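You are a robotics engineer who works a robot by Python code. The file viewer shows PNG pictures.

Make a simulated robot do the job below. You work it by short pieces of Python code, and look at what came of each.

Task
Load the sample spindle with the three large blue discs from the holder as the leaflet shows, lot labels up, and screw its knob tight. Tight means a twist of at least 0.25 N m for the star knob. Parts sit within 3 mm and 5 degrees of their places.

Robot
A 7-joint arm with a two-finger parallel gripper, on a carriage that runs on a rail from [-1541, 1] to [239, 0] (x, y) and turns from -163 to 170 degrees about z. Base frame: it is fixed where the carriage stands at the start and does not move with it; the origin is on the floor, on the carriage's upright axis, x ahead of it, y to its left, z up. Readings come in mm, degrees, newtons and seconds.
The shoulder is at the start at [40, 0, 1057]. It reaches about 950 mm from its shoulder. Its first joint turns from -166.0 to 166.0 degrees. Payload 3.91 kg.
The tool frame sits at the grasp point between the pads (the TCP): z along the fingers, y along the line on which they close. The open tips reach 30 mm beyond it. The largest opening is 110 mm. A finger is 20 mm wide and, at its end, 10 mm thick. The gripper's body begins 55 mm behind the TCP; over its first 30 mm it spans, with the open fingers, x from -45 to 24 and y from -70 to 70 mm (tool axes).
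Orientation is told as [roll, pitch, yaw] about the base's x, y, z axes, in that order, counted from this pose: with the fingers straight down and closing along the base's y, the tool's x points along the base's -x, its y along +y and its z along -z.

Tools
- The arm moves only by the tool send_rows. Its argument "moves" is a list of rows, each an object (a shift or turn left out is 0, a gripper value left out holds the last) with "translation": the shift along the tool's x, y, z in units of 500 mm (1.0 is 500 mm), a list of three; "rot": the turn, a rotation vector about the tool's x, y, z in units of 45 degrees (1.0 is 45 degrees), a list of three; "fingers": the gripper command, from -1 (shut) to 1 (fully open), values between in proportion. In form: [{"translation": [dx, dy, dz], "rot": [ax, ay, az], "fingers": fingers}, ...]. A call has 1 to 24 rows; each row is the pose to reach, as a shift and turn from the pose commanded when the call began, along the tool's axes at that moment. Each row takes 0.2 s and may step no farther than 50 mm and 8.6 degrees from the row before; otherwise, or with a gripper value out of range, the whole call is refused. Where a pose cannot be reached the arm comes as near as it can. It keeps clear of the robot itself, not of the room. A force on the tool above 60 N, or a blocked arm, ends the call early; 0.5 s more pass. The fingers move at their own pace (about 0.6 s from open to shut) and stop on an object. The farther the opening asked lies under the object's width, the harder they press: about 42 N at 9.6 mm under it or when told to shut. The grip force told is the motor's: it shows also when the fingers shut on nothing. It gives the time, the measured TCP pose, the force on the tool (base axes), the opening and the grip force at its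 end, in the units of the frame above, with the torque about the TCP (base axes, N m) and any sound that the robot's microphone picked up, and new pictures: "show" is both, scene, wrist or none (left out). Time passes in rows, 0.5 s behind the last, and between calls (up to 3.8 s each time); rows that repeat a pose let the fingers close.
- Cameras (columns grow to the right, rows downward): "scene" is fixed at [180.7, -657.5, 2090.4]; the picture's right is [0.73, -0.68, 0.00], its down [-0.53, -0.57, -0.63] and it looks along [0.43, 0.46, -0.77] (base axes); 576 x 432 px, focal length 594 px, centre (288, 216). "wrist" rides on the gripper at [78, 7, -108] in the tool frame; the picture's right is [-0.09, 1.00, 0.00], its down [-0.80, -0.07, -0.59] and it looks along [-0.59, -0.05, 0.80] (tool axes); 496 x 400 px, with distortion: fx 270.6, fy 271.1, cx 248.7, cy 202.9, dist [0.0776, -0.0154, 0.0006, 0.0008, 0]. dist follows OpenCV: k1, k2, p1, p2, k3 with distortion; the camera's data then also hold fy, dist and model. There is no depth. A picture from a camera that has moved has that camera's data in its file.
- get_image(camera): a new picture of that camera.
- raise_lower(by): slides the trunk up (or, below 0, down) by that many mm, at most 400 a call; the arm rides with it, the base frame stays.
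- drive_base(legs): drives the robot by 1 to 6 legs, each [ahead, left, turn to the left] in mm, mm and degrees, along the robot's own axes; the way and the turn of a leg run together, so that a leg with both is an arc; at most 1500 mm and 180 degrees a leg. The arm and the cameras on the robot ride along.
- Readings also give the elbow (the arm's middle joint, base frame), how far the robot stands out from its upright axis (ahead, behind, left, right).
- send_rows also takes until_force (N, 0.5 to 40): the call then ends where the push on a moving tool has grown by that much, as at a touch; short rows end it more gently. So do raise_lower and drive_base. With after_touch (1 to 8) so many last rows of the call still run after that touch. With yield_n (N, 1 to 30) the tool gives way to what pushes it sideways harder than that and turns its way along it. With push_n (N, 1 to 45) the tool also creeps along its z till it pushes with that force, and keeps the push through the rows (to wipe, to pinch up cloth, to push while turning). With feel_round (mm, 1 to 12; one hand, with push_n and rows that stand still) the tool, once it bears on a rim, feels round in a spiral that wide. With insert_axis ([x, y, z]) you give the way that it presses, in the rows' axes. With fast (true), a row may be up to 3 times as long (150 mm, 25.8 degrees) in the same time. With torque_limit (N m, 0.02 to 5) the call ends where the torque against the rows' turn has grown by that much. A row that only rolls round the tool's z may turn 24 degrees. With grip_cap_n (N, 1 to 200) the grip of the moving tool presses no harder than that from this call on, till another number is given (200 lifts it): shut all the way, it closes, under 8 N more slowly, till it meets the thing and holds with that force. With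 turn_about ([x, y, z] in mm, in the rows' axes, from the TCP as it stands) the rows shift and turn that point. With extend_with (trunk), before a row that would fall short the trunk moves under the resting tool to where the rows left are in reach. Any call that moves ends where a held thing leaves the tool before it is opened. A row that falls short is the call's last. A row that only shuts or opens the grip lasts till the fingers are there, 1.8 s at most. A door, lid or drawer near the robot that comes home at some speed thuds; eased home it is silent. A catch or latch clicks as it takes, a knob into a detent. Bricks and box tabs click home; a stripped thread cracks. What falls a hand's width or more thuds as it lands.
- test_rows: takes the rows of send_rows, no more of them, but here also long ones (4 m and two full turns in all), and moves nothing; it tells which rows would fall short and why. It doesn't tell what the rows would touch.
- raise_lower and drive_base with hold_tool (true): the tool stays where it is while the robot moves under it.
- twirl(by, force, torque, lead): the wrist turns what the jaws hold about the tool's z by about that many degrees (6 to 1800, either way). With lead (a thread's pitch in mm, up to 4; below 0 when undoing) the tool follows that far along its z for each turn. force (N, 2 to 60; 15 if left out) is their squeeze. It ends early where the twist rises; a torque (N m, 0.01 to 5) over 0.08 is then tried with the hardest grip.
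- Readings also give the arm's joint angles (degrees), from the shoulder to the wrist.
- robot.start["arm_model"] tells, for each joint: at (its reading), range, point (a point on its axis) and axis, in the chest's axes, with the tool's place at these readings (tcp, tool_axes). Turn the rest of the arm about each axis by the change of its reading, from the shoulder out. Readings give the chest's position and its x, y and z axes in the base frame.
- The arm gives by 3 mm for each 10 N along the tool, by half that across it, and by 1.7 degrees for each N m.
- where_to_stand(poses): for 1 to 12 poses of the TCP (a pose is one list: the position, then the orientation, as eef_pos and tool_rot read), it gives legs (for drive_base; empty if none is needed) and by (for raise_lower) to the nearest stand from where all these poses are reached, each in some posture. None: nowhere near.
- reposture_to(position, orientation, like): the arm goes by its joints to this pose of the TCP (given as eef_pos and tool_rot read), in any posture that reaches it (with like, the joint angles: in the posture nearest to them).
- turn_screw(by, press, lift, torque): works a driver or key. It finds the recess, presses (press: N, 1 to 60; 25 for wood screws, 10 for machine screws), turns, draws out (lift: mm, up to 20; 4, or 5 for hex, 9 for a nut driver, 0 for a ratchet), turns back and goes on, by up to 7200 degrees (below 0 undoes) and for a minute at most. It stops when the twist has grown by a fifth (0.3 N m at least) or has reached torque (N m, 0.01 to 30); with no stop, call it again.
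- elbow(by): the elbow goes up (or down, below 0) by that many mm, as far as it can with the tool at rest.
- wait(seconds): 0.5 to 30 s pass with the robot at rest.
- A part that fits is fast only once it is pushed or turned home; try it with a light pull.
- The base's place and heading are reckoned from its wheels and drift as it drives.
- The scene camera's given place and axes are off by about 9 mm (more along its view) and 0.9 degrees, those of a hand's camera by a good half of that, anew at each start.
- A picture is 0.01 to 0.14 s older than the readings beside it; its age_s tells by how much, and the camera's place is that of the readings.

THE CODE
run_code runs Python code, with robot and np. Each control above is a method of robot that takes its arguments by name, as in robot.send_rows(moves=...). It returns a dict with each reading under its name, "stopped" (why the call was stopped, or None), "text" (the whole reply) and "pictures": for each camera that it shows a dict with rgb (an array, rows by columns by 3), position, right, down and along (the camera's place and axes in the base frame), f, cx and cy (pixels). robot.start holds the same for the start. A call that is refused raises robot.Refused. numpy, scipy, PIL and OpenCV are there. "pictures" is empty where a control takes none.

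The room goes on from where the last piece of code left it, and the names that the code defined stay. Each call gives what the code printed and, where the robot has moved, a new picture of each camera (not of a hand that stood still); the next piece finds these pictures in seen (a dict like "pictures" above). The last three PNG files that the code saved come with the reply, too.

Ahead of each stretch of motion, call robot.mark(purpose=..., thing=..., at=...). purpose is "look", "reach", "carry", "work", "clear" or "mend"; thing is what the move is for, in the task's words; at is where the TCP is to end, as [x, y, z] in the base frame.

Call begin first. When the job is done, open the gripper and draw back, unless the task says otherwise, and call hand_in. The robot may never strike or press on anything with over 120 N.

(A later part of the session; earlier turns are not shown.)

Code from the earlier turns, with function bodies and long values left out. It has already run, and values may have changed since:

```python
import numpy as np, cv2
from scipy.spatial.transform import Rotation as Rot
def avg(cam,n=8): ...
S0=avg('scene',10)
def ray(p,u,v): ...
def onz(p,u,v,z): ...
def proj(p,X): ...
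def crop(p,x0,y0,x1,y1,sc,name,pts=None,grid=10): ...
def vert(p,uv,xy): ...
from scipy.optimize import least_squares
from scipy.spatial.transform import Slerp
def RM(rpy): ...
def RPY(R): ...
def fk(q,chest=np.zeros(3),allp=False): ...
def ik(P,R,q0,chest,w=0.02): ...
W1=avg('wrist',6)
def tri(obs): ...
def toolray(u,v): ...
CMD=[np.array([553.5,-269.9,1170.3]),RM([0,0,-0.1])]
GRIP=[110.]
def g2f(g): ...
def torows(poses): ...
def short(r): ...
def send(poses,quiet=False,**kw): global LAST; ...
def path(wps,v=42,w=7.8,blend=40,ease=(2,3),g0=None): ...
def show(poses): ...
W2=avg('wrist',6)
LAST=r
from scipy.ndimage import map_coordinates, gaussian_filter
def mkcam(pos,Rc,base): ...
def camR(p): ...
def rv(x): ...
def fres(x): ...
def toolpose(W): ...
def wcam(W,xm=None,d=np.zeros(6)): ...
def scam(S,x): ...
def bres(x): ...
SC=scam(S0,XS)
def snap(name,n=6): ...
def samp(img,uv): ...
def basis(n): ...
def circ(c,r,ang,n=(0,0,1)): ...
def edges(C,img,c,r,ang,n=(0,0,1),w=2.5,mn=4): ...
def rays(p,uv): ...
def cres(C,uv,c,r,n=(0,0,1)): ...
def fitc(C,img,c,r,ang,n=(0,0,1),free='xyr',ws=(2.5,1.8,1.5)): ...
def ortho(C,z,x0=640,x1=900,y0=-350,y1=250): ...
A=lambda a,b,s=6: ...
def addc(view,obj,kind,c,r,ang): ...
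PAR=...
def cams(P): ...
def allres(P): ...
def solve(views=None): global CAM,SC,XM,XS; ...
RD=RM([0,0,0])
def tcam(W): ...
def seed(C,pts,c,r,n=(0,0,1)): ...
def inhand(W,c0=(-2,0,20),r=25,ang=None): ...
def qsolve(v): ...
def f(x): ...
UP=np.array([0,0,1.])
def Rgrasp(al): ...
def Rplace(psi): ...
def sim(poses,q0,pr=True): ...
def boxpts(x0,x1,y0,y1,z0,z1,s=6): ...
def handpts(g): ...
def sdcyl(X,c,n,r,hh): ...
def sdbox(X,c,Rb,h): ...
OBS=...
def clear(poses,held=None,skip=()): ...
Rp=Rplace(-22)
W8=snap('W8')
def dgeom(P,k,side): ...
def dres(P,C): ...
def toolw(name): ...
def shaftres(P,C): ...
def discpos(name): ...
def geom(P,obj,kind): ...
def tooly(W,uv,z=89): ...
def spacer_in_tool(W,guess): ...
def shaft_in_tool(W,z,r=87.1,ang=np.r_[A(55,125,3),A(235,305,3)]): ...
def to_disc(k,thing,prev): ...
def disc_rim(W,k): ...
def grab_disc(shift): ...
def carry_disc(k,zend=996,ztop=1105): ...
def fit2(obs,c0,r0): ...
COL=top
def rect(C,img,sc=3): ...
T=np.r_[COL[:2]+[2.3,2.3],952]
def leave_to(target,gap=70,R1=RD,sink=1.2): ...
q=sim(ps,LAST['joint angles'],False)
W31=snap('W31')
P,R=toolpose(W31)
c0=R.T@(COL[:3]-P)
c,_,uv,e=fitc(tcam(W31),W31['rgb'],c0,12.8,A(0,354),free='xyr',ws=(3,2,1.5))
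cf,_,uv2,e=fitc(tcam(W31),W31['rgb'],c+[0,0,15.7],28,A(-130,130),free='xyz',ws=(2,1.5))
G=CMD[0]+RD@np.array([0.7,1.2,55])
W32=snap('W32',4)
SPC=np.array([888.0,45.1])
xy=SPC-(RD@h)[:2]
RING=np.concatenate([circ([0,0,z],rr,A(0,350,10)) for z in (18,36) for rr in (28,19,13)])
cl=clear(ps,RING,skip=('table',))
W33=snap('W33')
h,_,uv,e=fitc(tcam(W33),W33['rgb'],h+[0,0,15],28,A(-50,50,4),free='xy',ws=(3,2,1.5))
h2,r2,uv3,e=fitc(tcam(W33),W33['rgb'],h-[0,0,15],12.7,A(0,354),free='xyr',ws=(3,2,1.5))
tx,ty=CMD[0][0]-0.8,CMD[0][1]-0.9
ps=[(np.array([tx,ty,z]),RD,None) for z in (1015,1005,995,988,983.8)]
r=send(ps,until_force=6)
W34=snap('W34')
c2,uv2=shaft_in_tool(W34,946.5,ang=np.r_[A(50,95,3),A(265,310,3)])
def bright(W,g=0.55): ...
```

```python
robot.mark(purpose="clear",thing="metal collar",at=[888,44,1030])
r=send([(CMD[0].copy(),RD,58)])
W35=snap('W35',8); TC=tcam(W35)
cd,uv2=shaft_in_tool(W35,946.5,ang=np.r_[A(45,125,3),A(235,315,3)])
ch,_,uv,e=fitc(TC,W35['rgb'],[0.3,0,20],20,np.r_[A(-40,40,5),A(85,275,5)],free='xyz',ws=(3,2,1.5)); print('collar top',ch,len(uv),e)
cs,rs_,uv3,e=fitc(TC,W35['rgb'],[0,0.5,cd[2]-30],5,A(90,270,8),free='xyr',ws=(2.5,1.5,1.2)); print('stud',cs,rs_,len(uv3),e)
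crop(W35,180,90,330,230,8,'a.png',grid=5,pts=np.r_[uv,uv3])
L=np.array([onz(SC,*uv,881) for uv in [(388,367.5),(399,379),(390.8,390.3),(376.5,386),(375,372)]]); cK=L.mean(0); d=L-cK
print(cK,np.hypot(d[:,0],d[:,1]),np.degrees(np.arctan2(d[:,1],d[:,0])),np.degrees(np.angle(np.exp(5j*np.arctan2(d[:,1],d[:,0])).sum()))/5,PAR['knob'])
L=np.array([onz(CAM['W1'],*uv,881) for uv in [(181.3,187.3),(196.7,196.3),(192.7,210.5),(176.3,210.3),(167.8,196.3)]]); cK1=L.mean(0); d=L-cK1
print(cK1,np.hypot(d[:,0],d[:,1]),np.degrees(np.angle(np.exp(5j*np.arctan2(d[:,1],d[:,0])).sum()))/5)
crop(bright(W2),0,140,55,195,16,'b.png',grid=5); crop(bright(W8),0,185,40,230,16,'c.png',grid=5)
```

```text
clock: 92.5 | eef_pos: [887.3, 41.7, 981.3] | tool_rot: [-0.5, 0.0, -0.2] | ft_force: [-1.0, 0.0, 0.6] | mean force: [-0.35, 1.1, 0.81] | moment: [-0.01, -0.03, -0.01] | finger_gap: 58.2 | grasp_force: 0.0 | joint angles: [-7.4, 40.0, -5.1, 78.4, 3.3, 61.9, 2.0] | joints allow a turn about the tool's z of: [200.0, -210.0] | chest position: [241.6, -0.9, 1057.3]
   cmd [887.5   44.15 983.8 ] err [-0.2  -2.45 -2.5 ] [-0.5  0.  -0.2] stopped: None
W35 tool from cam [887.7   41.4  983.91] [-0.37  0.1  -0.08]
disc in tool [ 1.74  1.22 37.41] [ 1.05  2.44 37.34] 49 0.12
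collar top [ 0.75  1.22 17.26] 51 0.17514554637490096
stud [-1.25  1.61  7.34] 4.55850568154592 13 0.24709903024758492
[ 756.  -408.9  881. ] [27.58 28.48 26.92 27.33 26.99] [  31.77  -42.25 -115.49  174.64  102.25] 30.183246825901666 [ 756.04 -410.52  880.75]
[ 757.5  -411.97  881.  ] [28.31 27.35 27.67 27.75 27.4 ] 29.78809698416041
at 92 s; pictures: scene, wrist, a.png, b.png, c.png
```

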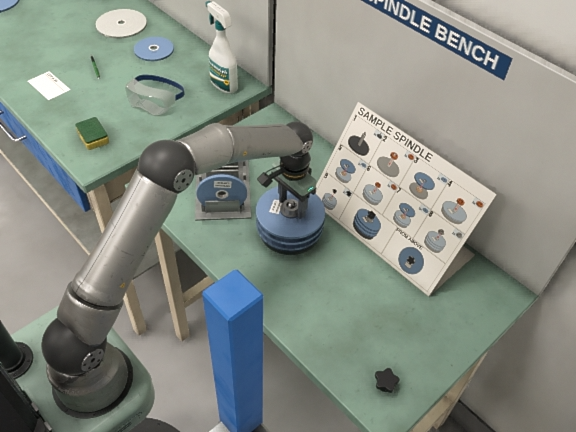

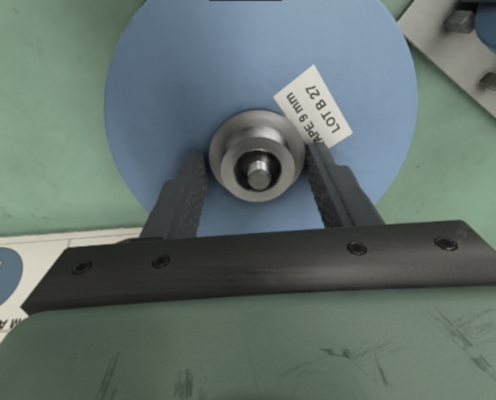

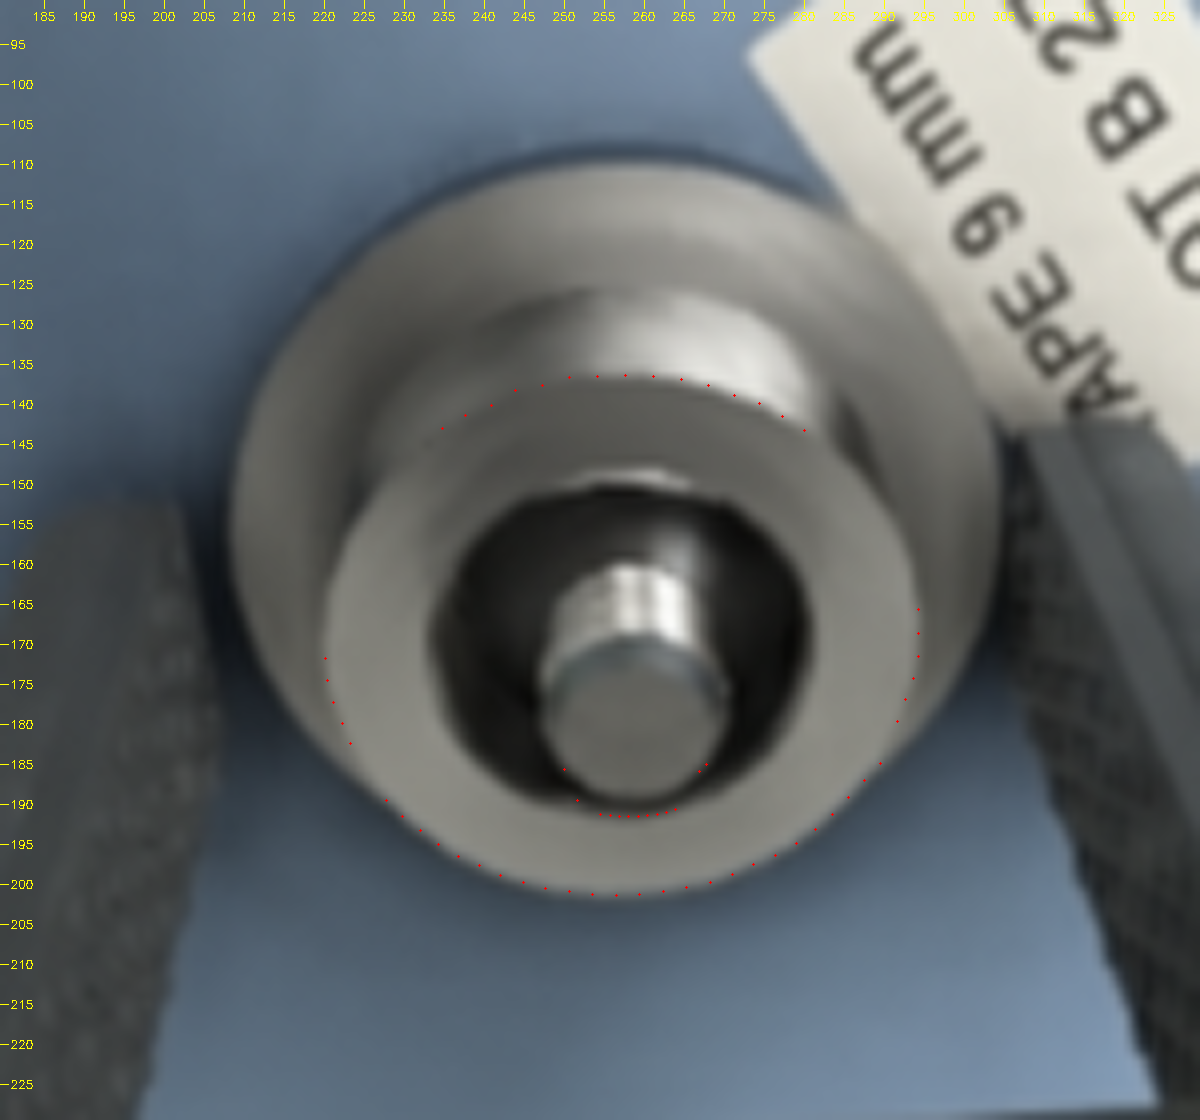

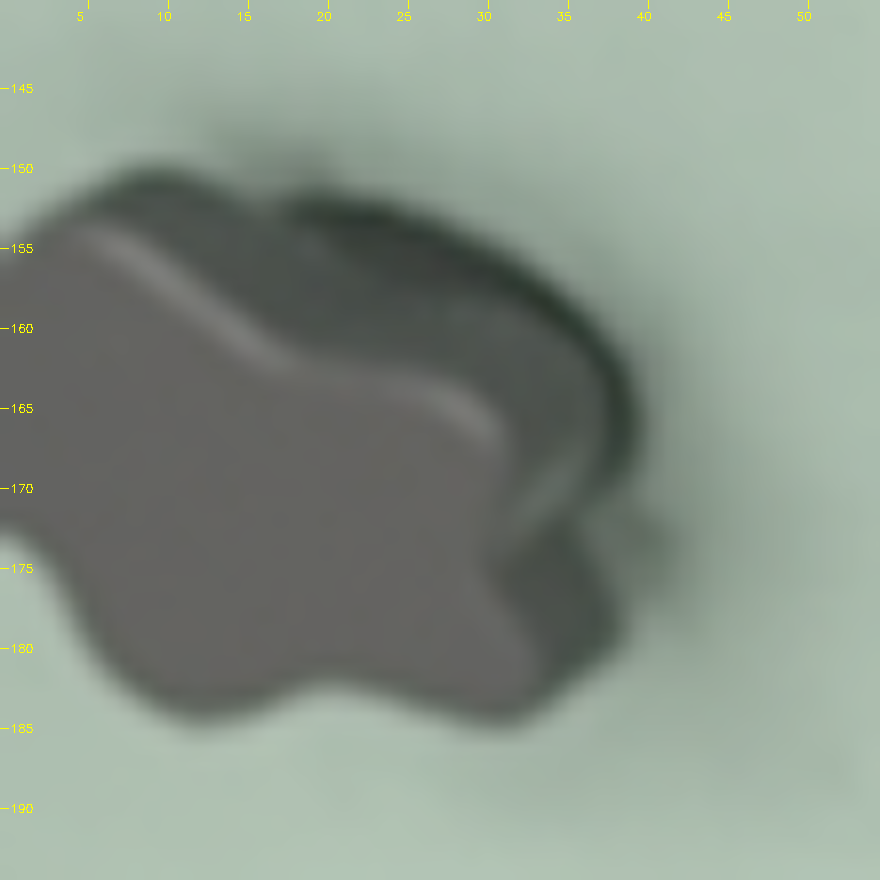

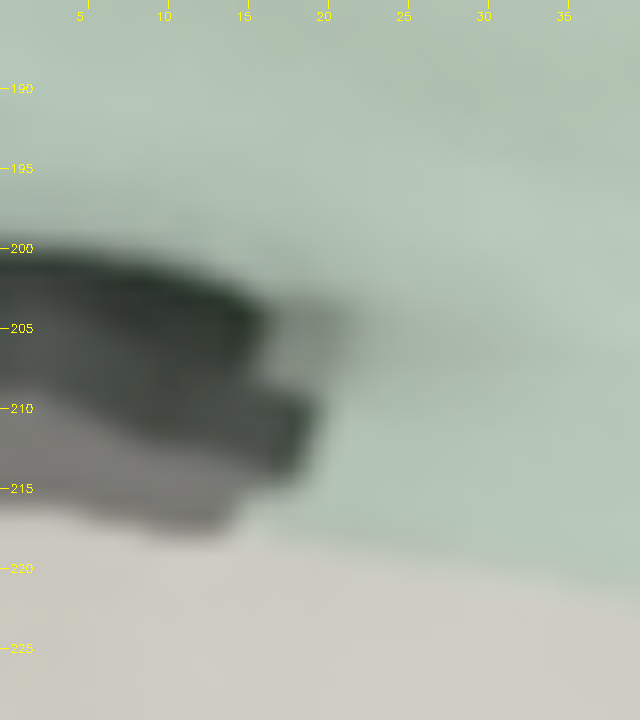

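```python
print('stud in tool',tooly(W35,(258.5,180),7.3))
RY=lambda y:RM([0,0,y])
OBS['collar']=lambda X:sdcyl(X,np.r_[PAR['base'],956],UP,20,10)
P0=CMD[0].copy(); T=np.array([759,-407.5,958])
ps=path([(np.r_[P0[:2],1040],RD,62),(T+[18,60,55],RY(60),72),(T,RY(66),72)],v=46,blend=35); c=clear(ps,skip=('stack',)); q=sim(ps,LAST['joint angles'])
assert min(v[0] for v in c.values())>4
robot.mark(purpose="reach",thing="star knob",at=[759,-408,897])
r=send(ps); W36=snap('W36',8); crop(bright(W36),195,70,315,180,10,'a.png',grid=5); crop(W36['S'],230,170,430,410,5,'b.png')
```

```text
stud in tool [1.52 1.74 7.3 ]
clearances {('hand', 'shaft'): (16.6, 1), ('hand', 'collar'): (7.4, 0), ('hand', 'knob'): (39.7, 14)}
[888.  44. 998.] [-7. 39. -5. 77.  3. 64.  2.] 0.0 [ 548.   30. 1329.]
[ 886.   40. 1023.] [-7. 37. -5. 76.  3. 67.  1.] 0.0 [ 541.   27. 1336.]
[ 879.   14. 1038.] [-4. 35. -4. 77.  3. 67. -5.] 0.0 [ 532.   15. 1346.]
[ 867.  -28. 1035.] [  0.  34.  -4.  80.   2.  66. -15.] 0.0 [ 524.   -4. 1353.]
[ 855.  -70. 1032.] [  5.  33.  -3.  83.   2.  65. -26.] 0.0 [ 517.  -23. 1357.]
[ 843. -112. 1029.] [ 10.  32.  -2.  84.   1.  64. -36.] 0.0 [ 511.  -42. 1360.]
[ 832. -154. 1026.] [ 15.  32.  -1.  85.   1.  63. -46.] 0.0 [ 506.  -61. 1360.]
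[ 820. -196. 1023.] [ 20.  32.  -0.  85.   0.  63. -57.] 0.0 [ 503.  -80. 1359.]
[ 808. -238. 1021.] [ 25.  33.   1.  84.  -0.  63. -67.] 0.0 [ 499. -100. 1355.]
[ 796. -280. 1018.] [ 30.  35.   1.  82.  -1.  63. -78.] 0.0 [ 497. -121. 1349.]
[ 784. -322. 1014.] [ 34.  36.   2.  79.  -2.  64. -88.] 0.0 [ 494. -143. 1341.]
[ 773. -360. 1000.] [ 38.  39.   3.  77.  -2.  64. -96.] 0.0 [ 494. -165. 1329.]
[ 766. -384.  980.] [  41.   42.    4.   76.   -3.   63. -100.] 0.0 [ 497. -181. 1317.]
[ 761. -400.  965.] [  42.   44.    4.   75.   -3.   62. -103.] 0.0 [ 498. -192. 1307.]
[ 759. -408.  958.] [  43.   45.    4.   74.   -3.   61. -104.] 0.0 [ 499. -198. 1302.]
clock: 95.8 | eef_pos: [754.4, -408.5, 959.1] | tool_rot: [-0.1, 0.1, 65.9] | ft_force: [0.5, 0.1, 1.0] | moment: [-0.01, 0.02, -0.01] | finger_gap: 70.9 | grasp_force: 0.0 | joint angles: [43.3, 44.2, 4.5, 74.6, -3.7, 61.3, -104.2] | joints allow a turn about the tool's z of: [310.0, -90.0] | chest position: [241.7, -1.0, 1057.3]
   cmd [ 759.  -407.5  958. ] err [-4.6 -1.   1.1] [-0.13 -0.05 -0.1 ] stopped: None
W36 tool from cam [ 756.04 -408.87  960.34] [-0.1   0.2  65.91]
at 96 s; pictures: scene, wrist, a.png, b.png
```

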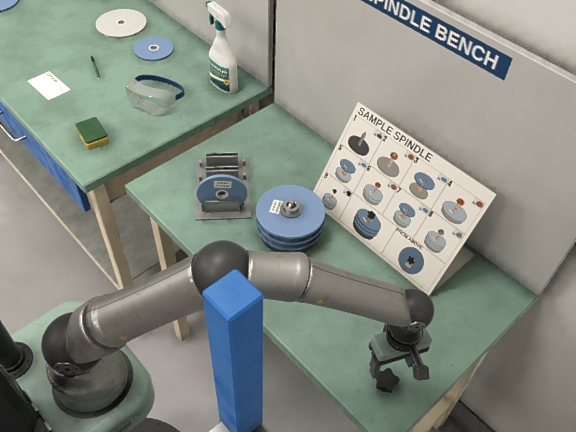

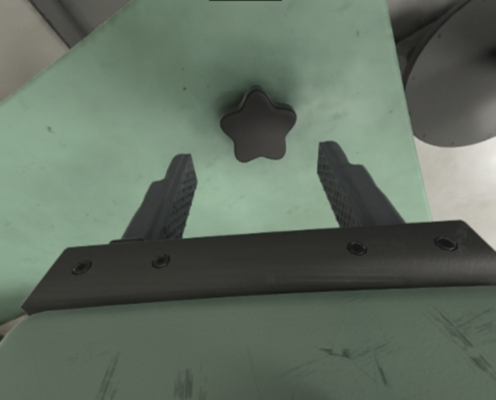

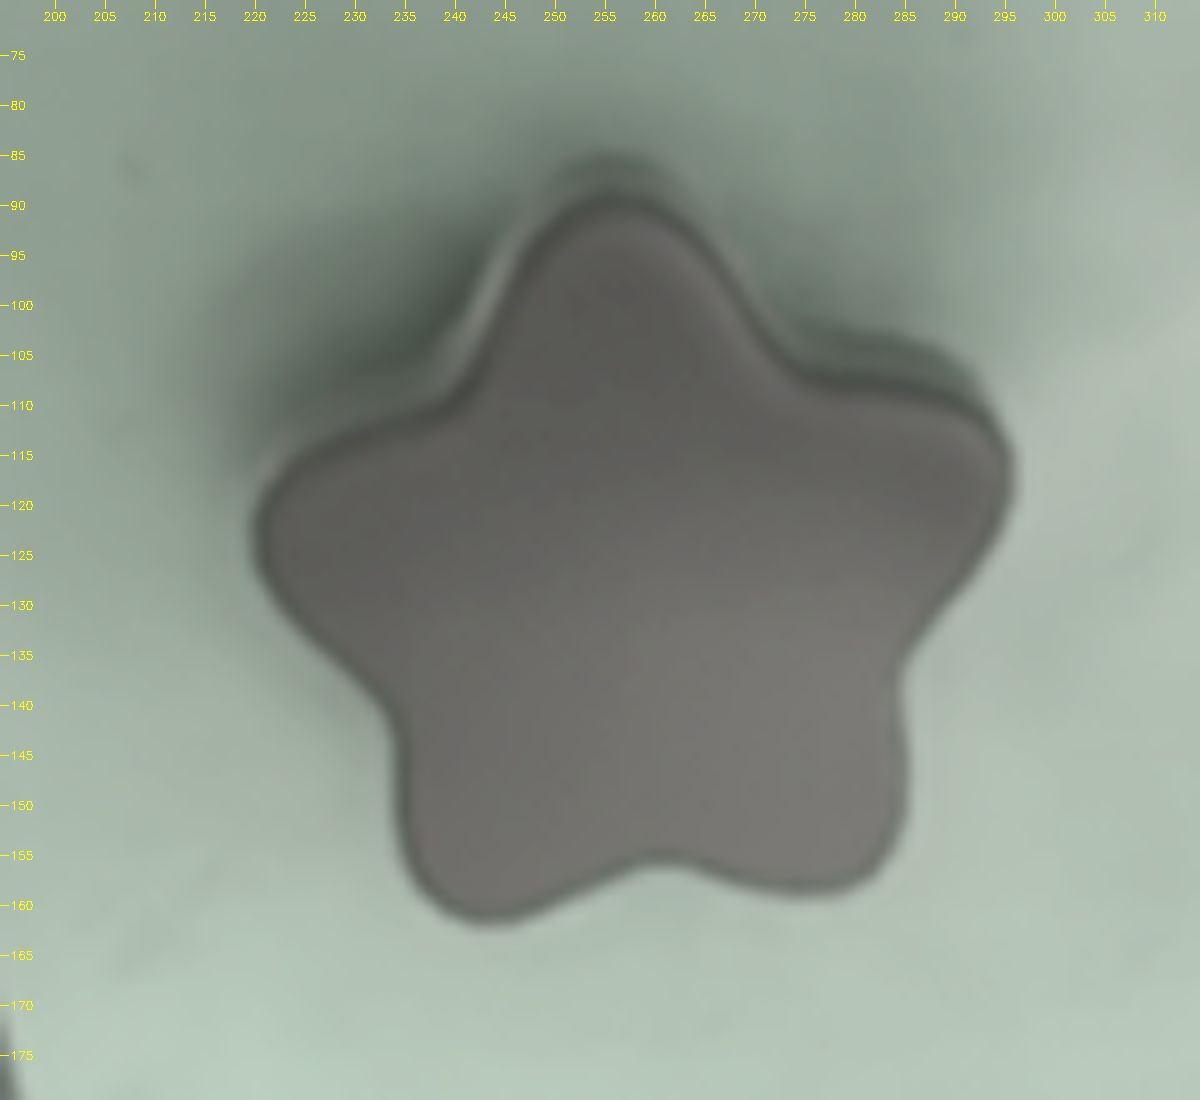

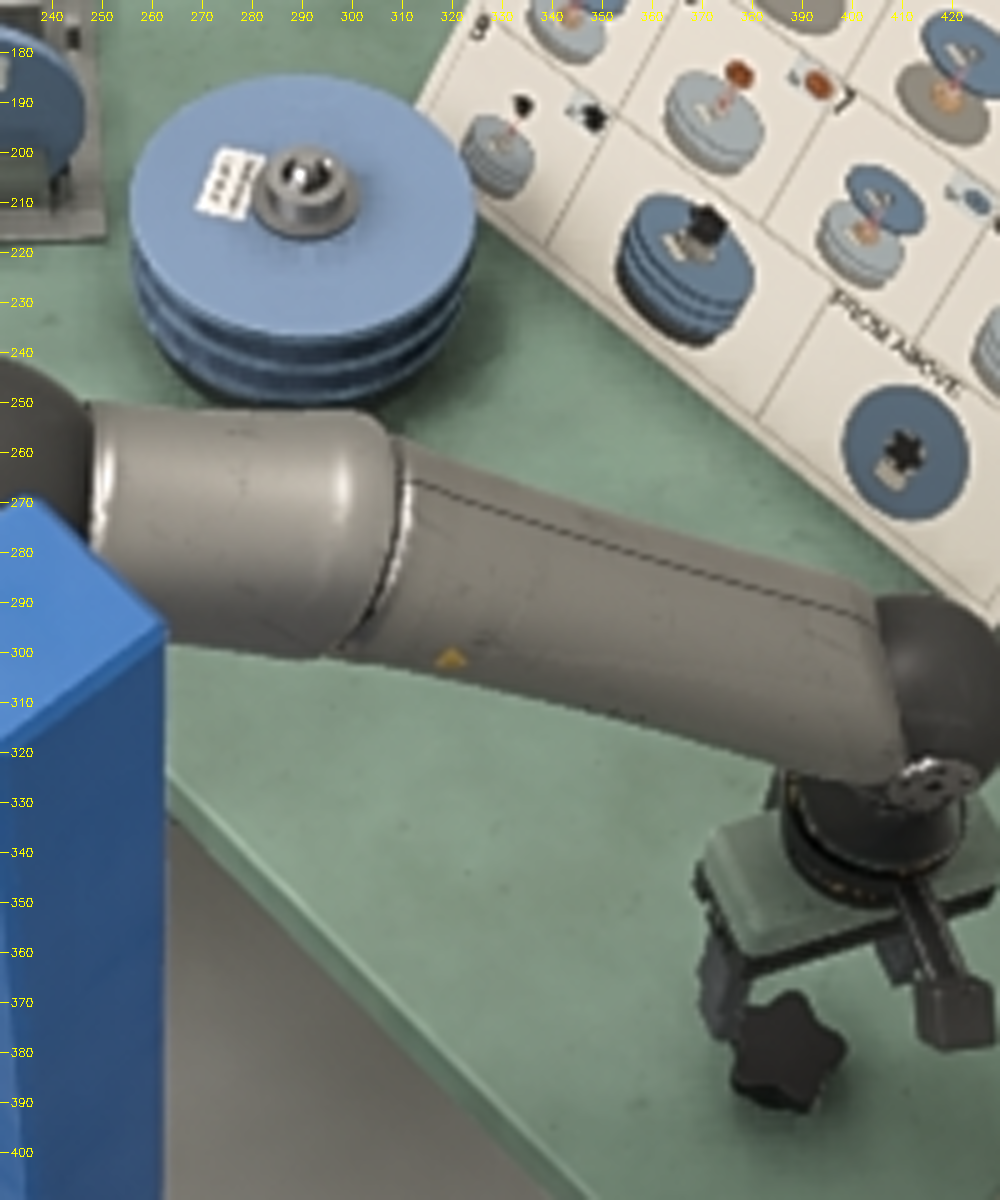

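```python
def star(x,ang):
    th=np.radians(np.array(ang,float)); ph=np.radians(x[3]); rr=x[4]+x[5]*np.cos(5*(th-ph))+x[6]*np.cos(10*(th-ph))
    return np.c_[x[0]+rr*np.cos(th),x[1]+rr*np.sin(th),np.full(len(th),x[2])]
def sres(C,uv,x):
    d=rays(C,uv); X=C['position']+d*((x[2]-C['position'][2])/d[:,2])[:,None]; ang=np.degrees(np.arctan2(X[:,1]-x[1],X[:,0]-x[0]))
    q=proj(C,star(x,ang)); tg=proj(C,star(x,ang+.2))-q; tg/=np.linalg.norm(tg,axis=1)[:,None]; return (uv-q)[:,0]*tg[:,1]-(uv-q)[:,1]*tg[:,0]
def sedges(C,img,x,ang,w=2):
    uv=proj(C,star(x,ang)); tg=proj(C,star(x,ang+.5))-uv; tg/=np.linalg.norm(tg,axis=1)[:,None]; nr=np.c_[tg[:,1],-tg[:,0]]
    s=np.arange(-w,w+.01,0.1); Pp=samp(img,uv[:,None]+s[None,:,None]*nr[:,None]); g=gaussian_filter(np.linalg.norm(np.gradient(Pp,axis=1),axis=2)*10,(0,3),mode='nearest'); k=g.argmax(1)
    ok=(k>1)&(k<len(s)-2)&(g.max(1)>3); return (uv+s[k][:,None]*nr)[ok]
def fitstar(C,img,x,ang,free,ws=(2.5,1.8,1.3)):
    x=np.array(x,float)
    for w in ws:
        uv=sedges(C,img,x,ang,w)
        def un(p): y=x.copy(); y[free]=p; return y
        s=least_squares(lambda p:sres(C,uv,un(p)),x[free],loss='soft_l1',f_scale=.3); x=un(s.x)
    print(x,len(uv),len(ang),sres(C,uv,x).std().round(2)); return x,uv
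TC=tcam(W36); c0=tooly(W36,(258.7,130),78)
K36,uv=fitstar(TC,W36['rgb'],np.r_[c0,0,23.5,4,0],A(0,357,3),[0,1,3,4,5,6])
C36=wcam(W36); P,R=toolpose(W36); kw=P+R@K36[:3]
k1,uv1=fitstar(CAM['W1'],W1['rgb'],np.r_[cK1,30,K36[4:]],A(-120,60,4),[0,1,3],ws=(1.5,1.2))
k2,uv2=fitstar(CAM['W2'],W2['rgb'],np.r_[onz(CAM['W2'],16,170.5,881),30,K36[4:]],A(-80,25,3),[0,1],ws=(2.5,1.5,1.2))
ks,uvs=fitstar(SC,S0['rgb'],np.r_[cK,30,K36[4:]],A(-50,110,4),[0,1,3],ws=(1.2,1))
def f(p):
    x=np.r_[p[:4],K36[4:]*p[4]]; return np.r_[sres(C36,uv,x),sres(CAM['W1'],uv1,x),sres(CAM['W2'],uv2,x),sres(SC,uvs,x)]
s=least_squares(f,np.r_[kw,30,1]); KW=np.r_[s.x[:4],K36[4:]*s.x[4]]; print('world',KW,s.fun.std(),'tool',R.T@(KW[:3]-P))
crop(bright(W36),195,70,315,180,8,'a.png',pts=uv)
crop(bright(W2),0,140,55,195,16,'b.png',pts=np.r_[proj(CAM['W2'],star(KW,A(0,357,3))),proj(CAM['W2'],star(KW-[0,0,12,0,0,0,0],A(20,260,3))),proj(CAM['W2'],circ(np.r_[KW[:2],861.3],20,A(40,220,3)))])
```

```text
[-0.2   3.56 78.   -0.04 24.31  3.92  0.02] 119 120 0.15
[ 757.69 -412.05  881.     29.54   24.31    3.92    0.02] 43 46 0.16
[ 756.1  -416.72  881.     30.     24.31    3.92    0.02] 36 36 0.12
[ 756.51 -409.77  881.     30.18   24.31    3.92    0.02] 41 41 0.15
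world [ 752.   -409.78  888.64   30.01   23.54    3.8     0.02] 0.3334794375948893 tool [ 2.23  3.44 71.71]
at 96 s; pictures: a.png, b.png
```

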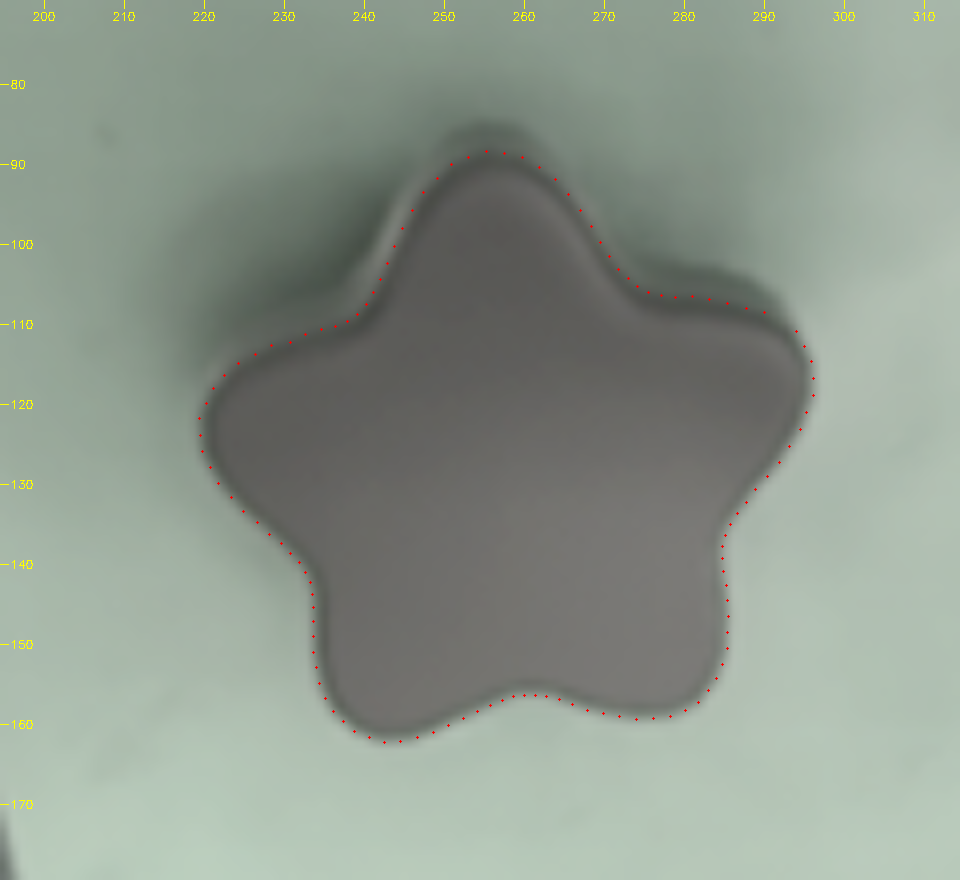

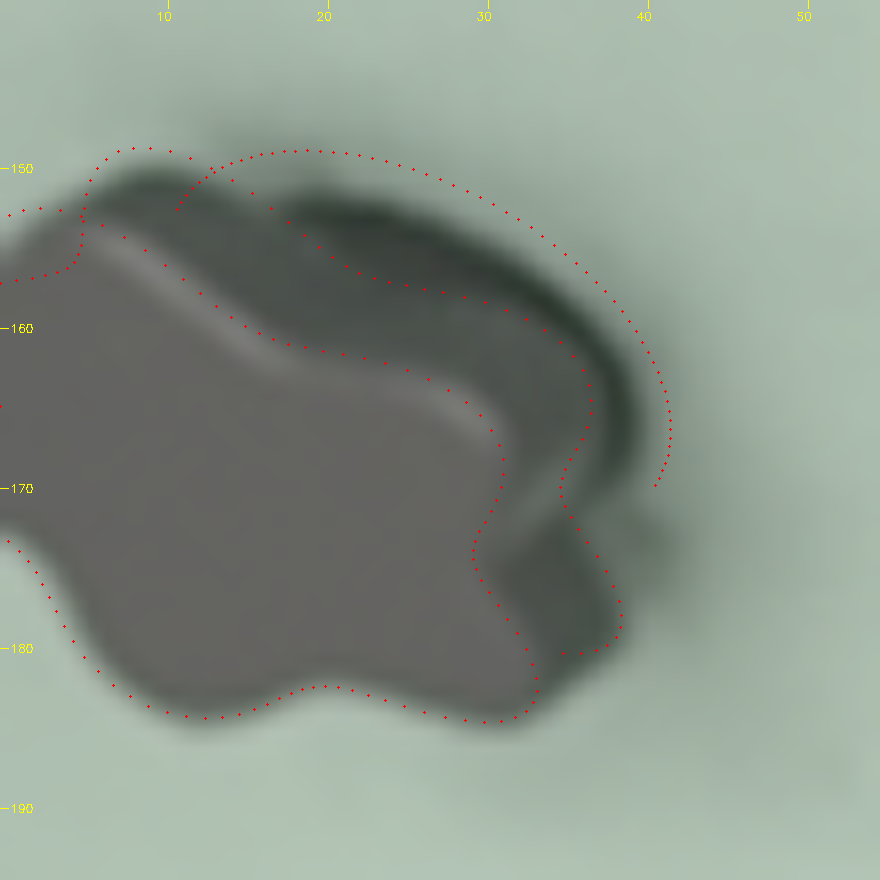

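```python
kc=CMD[0]+RY(66)@np.array([1.9,3.45,72.7]); HK=np.array([0,-2.1,13.])
G=kc-RY(84)@HK; print(G)
ps=path([(G+UP*28,RY(84),None),(G,RY(84),None)],v=24,blend=8,ease=(1,2))+[(G,RY(84),40)]
r=send(ps); W37=snap('W37',8)
K37,uv=fitstar(tcam(W37),W37['rgb'],np.r_[HK,90,23.65,3.82,0],A(0,357,3),[0,1,2,3],ws=(3,2,1.5,1.2))
crop(bright(W37),175,90,335,235,8,'a.png',pts=uv)
```

```text
[ 752.99 -407.61  898.3 ]
clock: 97.7 | eef_pos: [750.1, -411.4, 898.1] | tool_rot: [0.1, 0.2, 83.7] | ft_force: [-0.2, -0.1, 0.5] | moment: [0.02, 0.01, 0.0] | finger_gap: 50.2 | grasp_force: 42.2 | joint angles: [45.2, 48.3, 6.7, 77.7, -6.3, 54.3, -120.8] | joints allow a turn about the tool's z of: [330.0, -80.0] | chest position: [241.7, -0.9, 1057.9]
   cmd [ 752.99 -407.61  898.3 ] err [-2.89 -3.79 -0.2 ] [-0.19  0.12 -0.3 ] stopped: None
W37 tool from cam [ 750.11 -409.92  900.17] [ 0.14  0.16 83.64]
[-0.94 -1.78 12.01 89.68 23.65  3.82  0.  ] 111 120 0.27
at 98 s; pictures: scene, wrist, a.png
```

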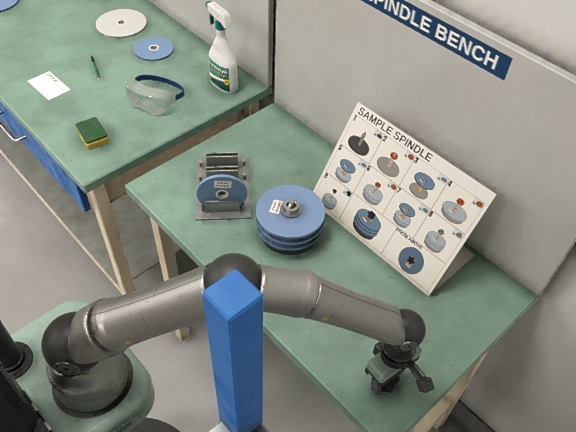

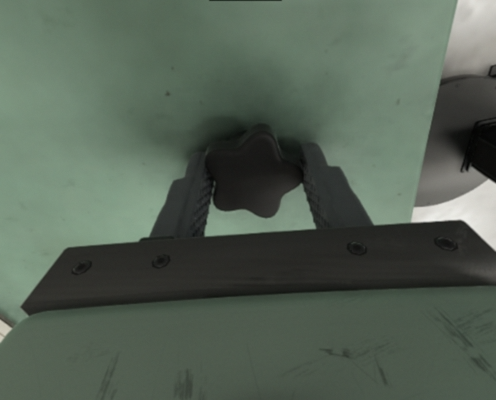

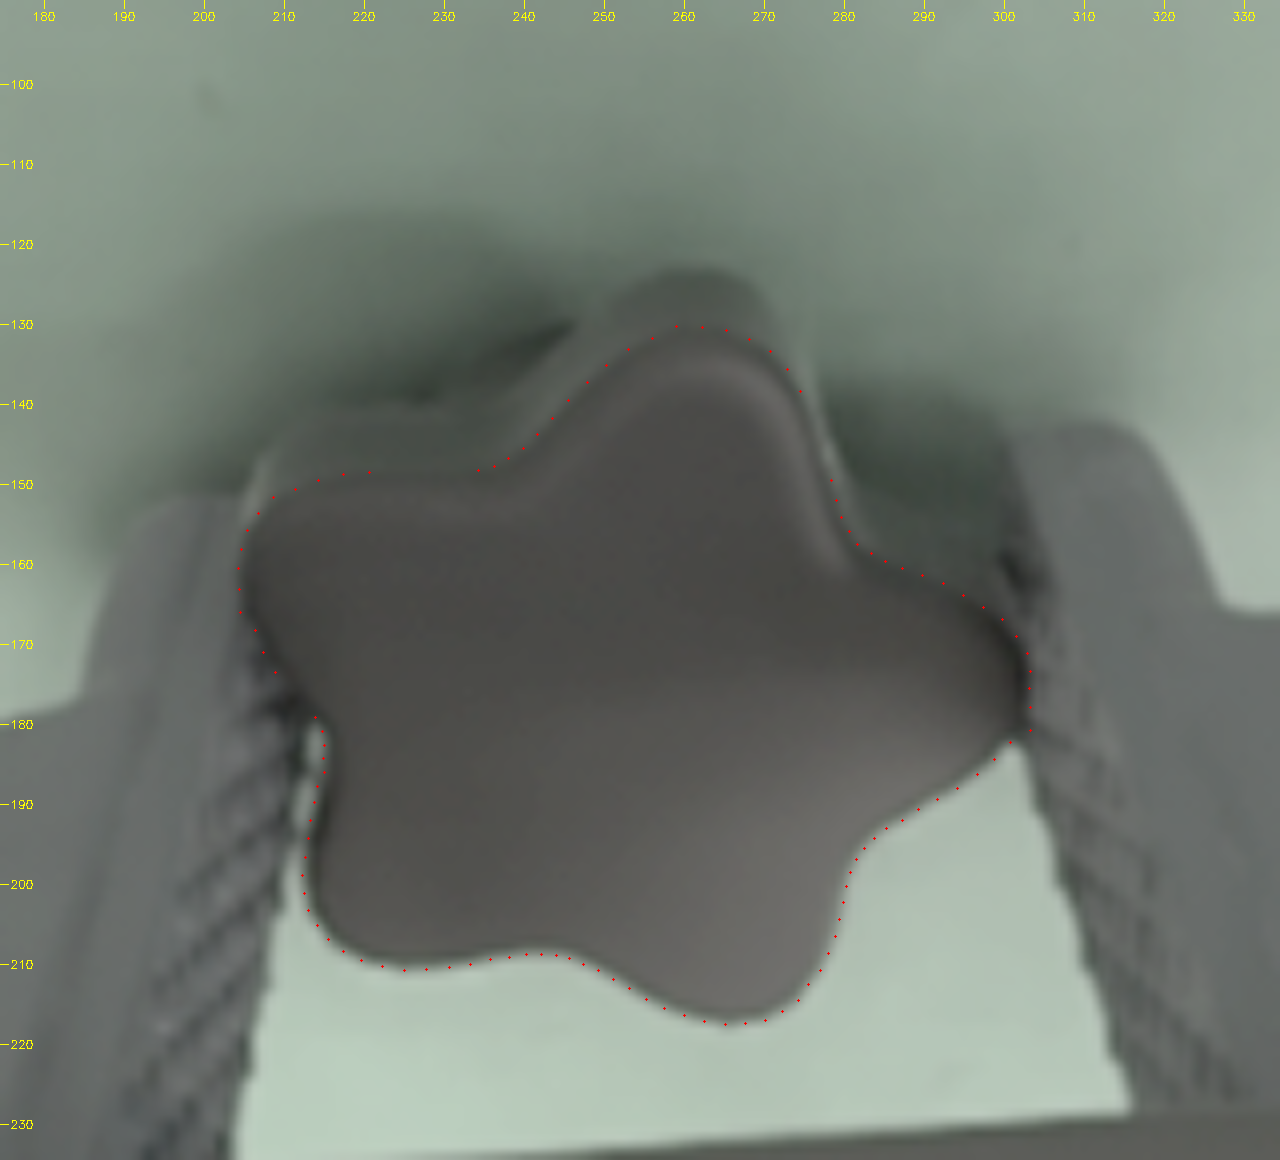

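```python
HK=np.array([-0.7,-1.8,0]); AX=np.array([888.0,45.0]); Y0=148
OBS.pop('knob'); P0=CMD[0].copy(); T=np.r_[AX,1027]-RY(Y0)@HK
ps=path([(P0+[3,8,60],RY(87),None),(T+[-28,-100,8],RY(137),None),(T,RY(Y0),None)],v=46,blend=35)
KN=np.concatenate([circ([0,-2,z],rr,A(0,350,10)) for z,rr in ((12,28),(24,28),(38.5,18),(38.5,10))])
c=clear(ps,KN,skip=('table',)); q=sim(ps,LAST['joint angles'],False); print(q[-1]); assert min(v[0] for v in c.values())>8
tx=robot.test_rows(moves=torows(ps))['text']; print(tx); assert tx=='every row is in reach'
robot.mark(purpose="carry",thing="star knob",at=[round(T[0]),round(T[1]),1014])
r=send(ps); W38=snap('W38',8)
K38,uv=fitstar(tcam(W38),W38['rgb'],K37,A(0,357,3),[0,1,2,3],ws=(2,1.5,1.2))
cd,uv2=shaft_in_tool(W38,946.5,ang=np.r_[A(50,125,3),A(165,195,3),A(235,310,3)])
crop(bright(W38,.7),100,0,410,250,5,'a.png',pts=np.r_[uv,uv2]); crop(W38['S'],240,140,350,265,9,'b.png')
```

```text
clearances {('hand', 'stack'): (50.0, 14), ('held', 'stack'): (41.5, 14), ('hand', 'shaft'): (21.6, 14), ('hand', 'collar'): (31.0, 14), ('held', 'collar'): (22.5, 14), ('held', 'shaft'): (12.5, 14)}
[  11.45   39.67   25.72   75.33  -17.29   68.8  -132.69]
every row is in reach
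clock: 101.1 | eef_pos: [884.2, 42.3, 1023.6] | tool_rot: [0.0, 0.2, 147.7] | ft_force: [-0.3, 0.2, -0.6] | moment: [-0.04, 0.0, 0.01] | finger_gap: 50.2 | grasp_force: 42.2 | joint angles: [12.1, 39.6, 26.6, 76.4, -18.0, 68.1, -132.0] | joints allow a turn about the tool's z of: [340.0, -60.0] | chest position: [241.6, -0.9, 1057.9]
   cmd [ 887.64   43.1  1027.  ] err [-3.44 -0.8  -3.4 ] [-0.11 -0.17 -0.3 ] stopped: None
W38 tool from cam [ 884.89   42.75 1025.43] [  0.05   0.2  147.68]
[-0.9  -1.81 11.87 89.69 23.65  3.82  0.  ] 112 120 0.31
disc in tool [ 0.78 -0.29 78.93] [-4.24 -1.8  79.93] 54 0.27
at 101 s; pictures: scene, wrist, a.png, b.png
```

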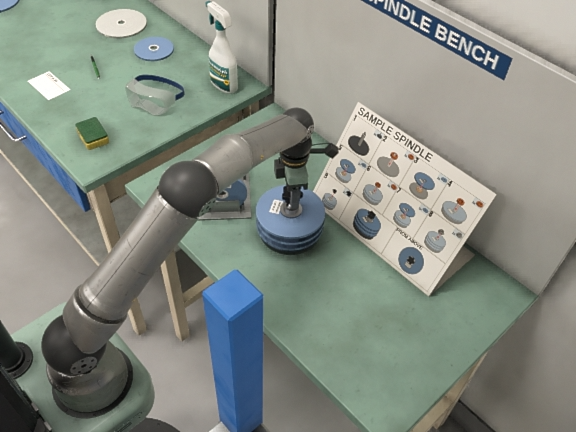

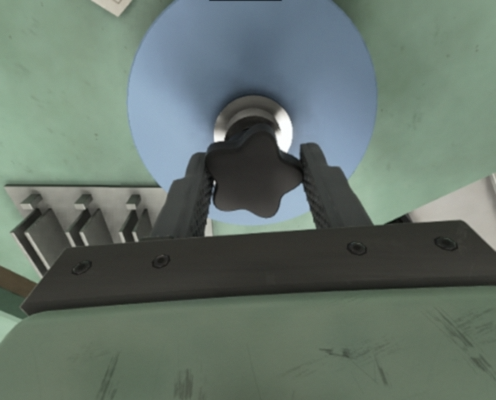

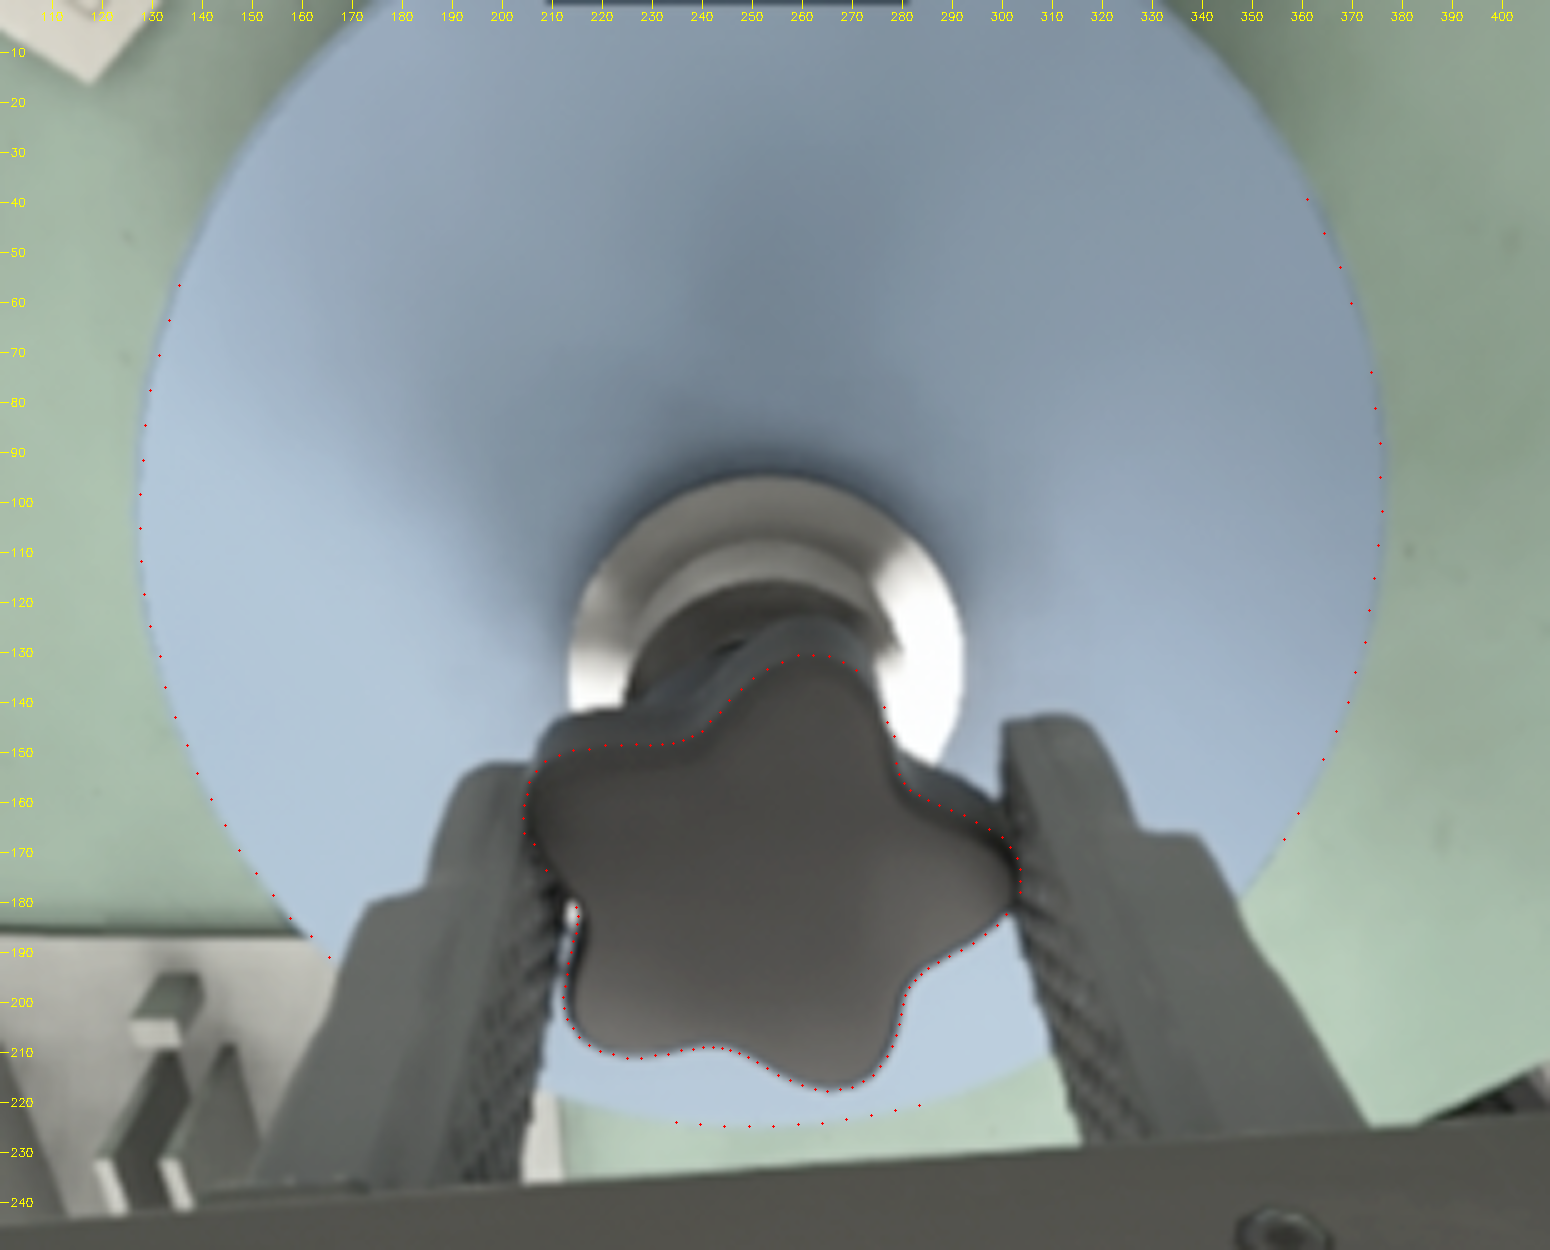

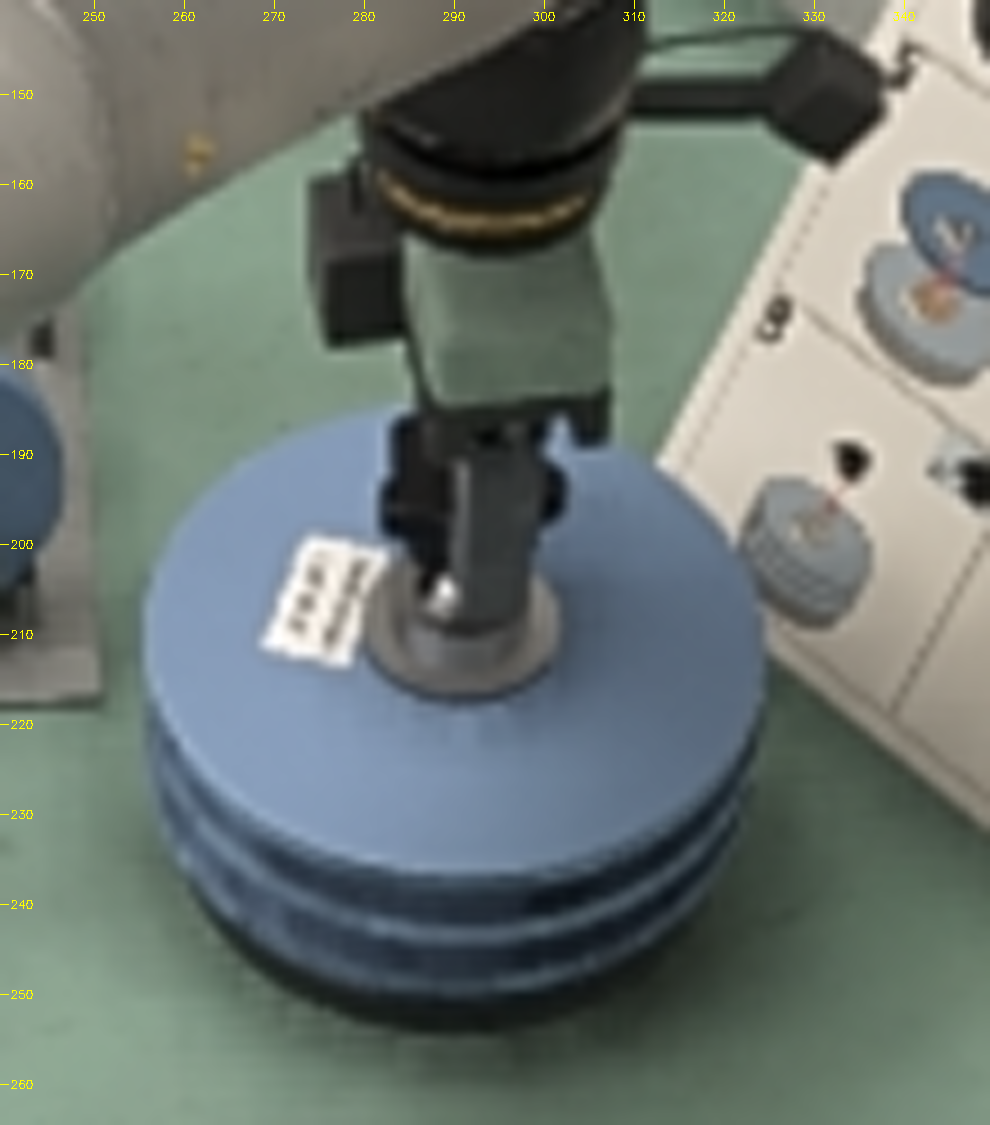

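```python
TC=tcam(W38); img=bright(W38,.7)['rgb']
cf,_,u1,e=fitc(TC,img,[-4,-1.5,77],28,A(-100,120,4),free='xyz',ws=(3,2,1.5)); print('flange',cf,len(u1),e)
cf2,rr,u1,e=fitc(TC,img,[-4,-1.5,76.5],28,A(-100,120,4),free='xyr',ws=(3,2,1.5)); print('flange',cf2,rr,len(u1),e)
ct,rr,u2,e=fitc(TC,img,[-4,-1.5,60],20,A(-80,45,4),free='xy',ws=(3,2,1.5)); print('top',ct,len(u2),e)
T35=tcam(W35); i35=bright(W35,.7)['rgb']
print('ref flange',fitc(T35,i35,[0.7,1.2,34],28,A(-100,120,4),free='xyz',ws=(3,2,1.5))[0],fitc(T35,i35,[0.7,1.2,34],28,A(-100,120,4),free='xyr',ws=(3,2,1.5))[:2])
cd,_,u3,e=fitc(TC,W38['rgb'],cd,87.1,np.r_[A(32,125,3),A(165,195,3),A(235,325,3)],free='xyz',ws=(2,1.5)); print('disc',cd,len(u3),e)
crop(bright(W38,.7),190,70,320,180,10,'a.png',pts=np.r_[u1,u2])
P,R=toolpose(W38)
# knob as the scene camera sees it
kk=np.r_[P+R@K38[:3],148+90,23.65,3.82,0]
crop(bright(W38['S'],.6),270,175,315,222,24,'b.png',grid=5,pts=np.r_[proj(SC,star(kk,A(0,357,4))),proj(SC,star(kk-[0,0,12,0,0,0,0],A(130,320,4))),proj(SC,circ(np.r_[PAR['base'],949.5],28,A(0,357,4)))])
for W in (W36,W38): print(fitc(SC,W['S']['rgb'],np.r_[PAR['base'],946.5],87.1,A(90,380,4),ws=(1.2,.9))[:2])
```

```text
flange [-2.24 -0.7  72.78] 55 0.1355514423871444
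flange [-3.76 -0.77 76.5 ] 28.552418032914048 55 0.14251170168914035
top [-3.12 -0.59 60.  ] 31 0.11122213229732761
ref flange [ 1.06  1.27 31.67] (array([-0.13,  1.24, 34.  ]), np.float64(28.455285263164452))
disc [-4.15 -1.78 79.88] 58 0.24057921779702313
(array([886.48,  42.27, 946.5 ]), np.float64(87.51119801455472))
(array([886.52,  42.49, 946.5 ]), np.float64(87.40124254132031))
at 101 s; pictures: a.png, b.png
```

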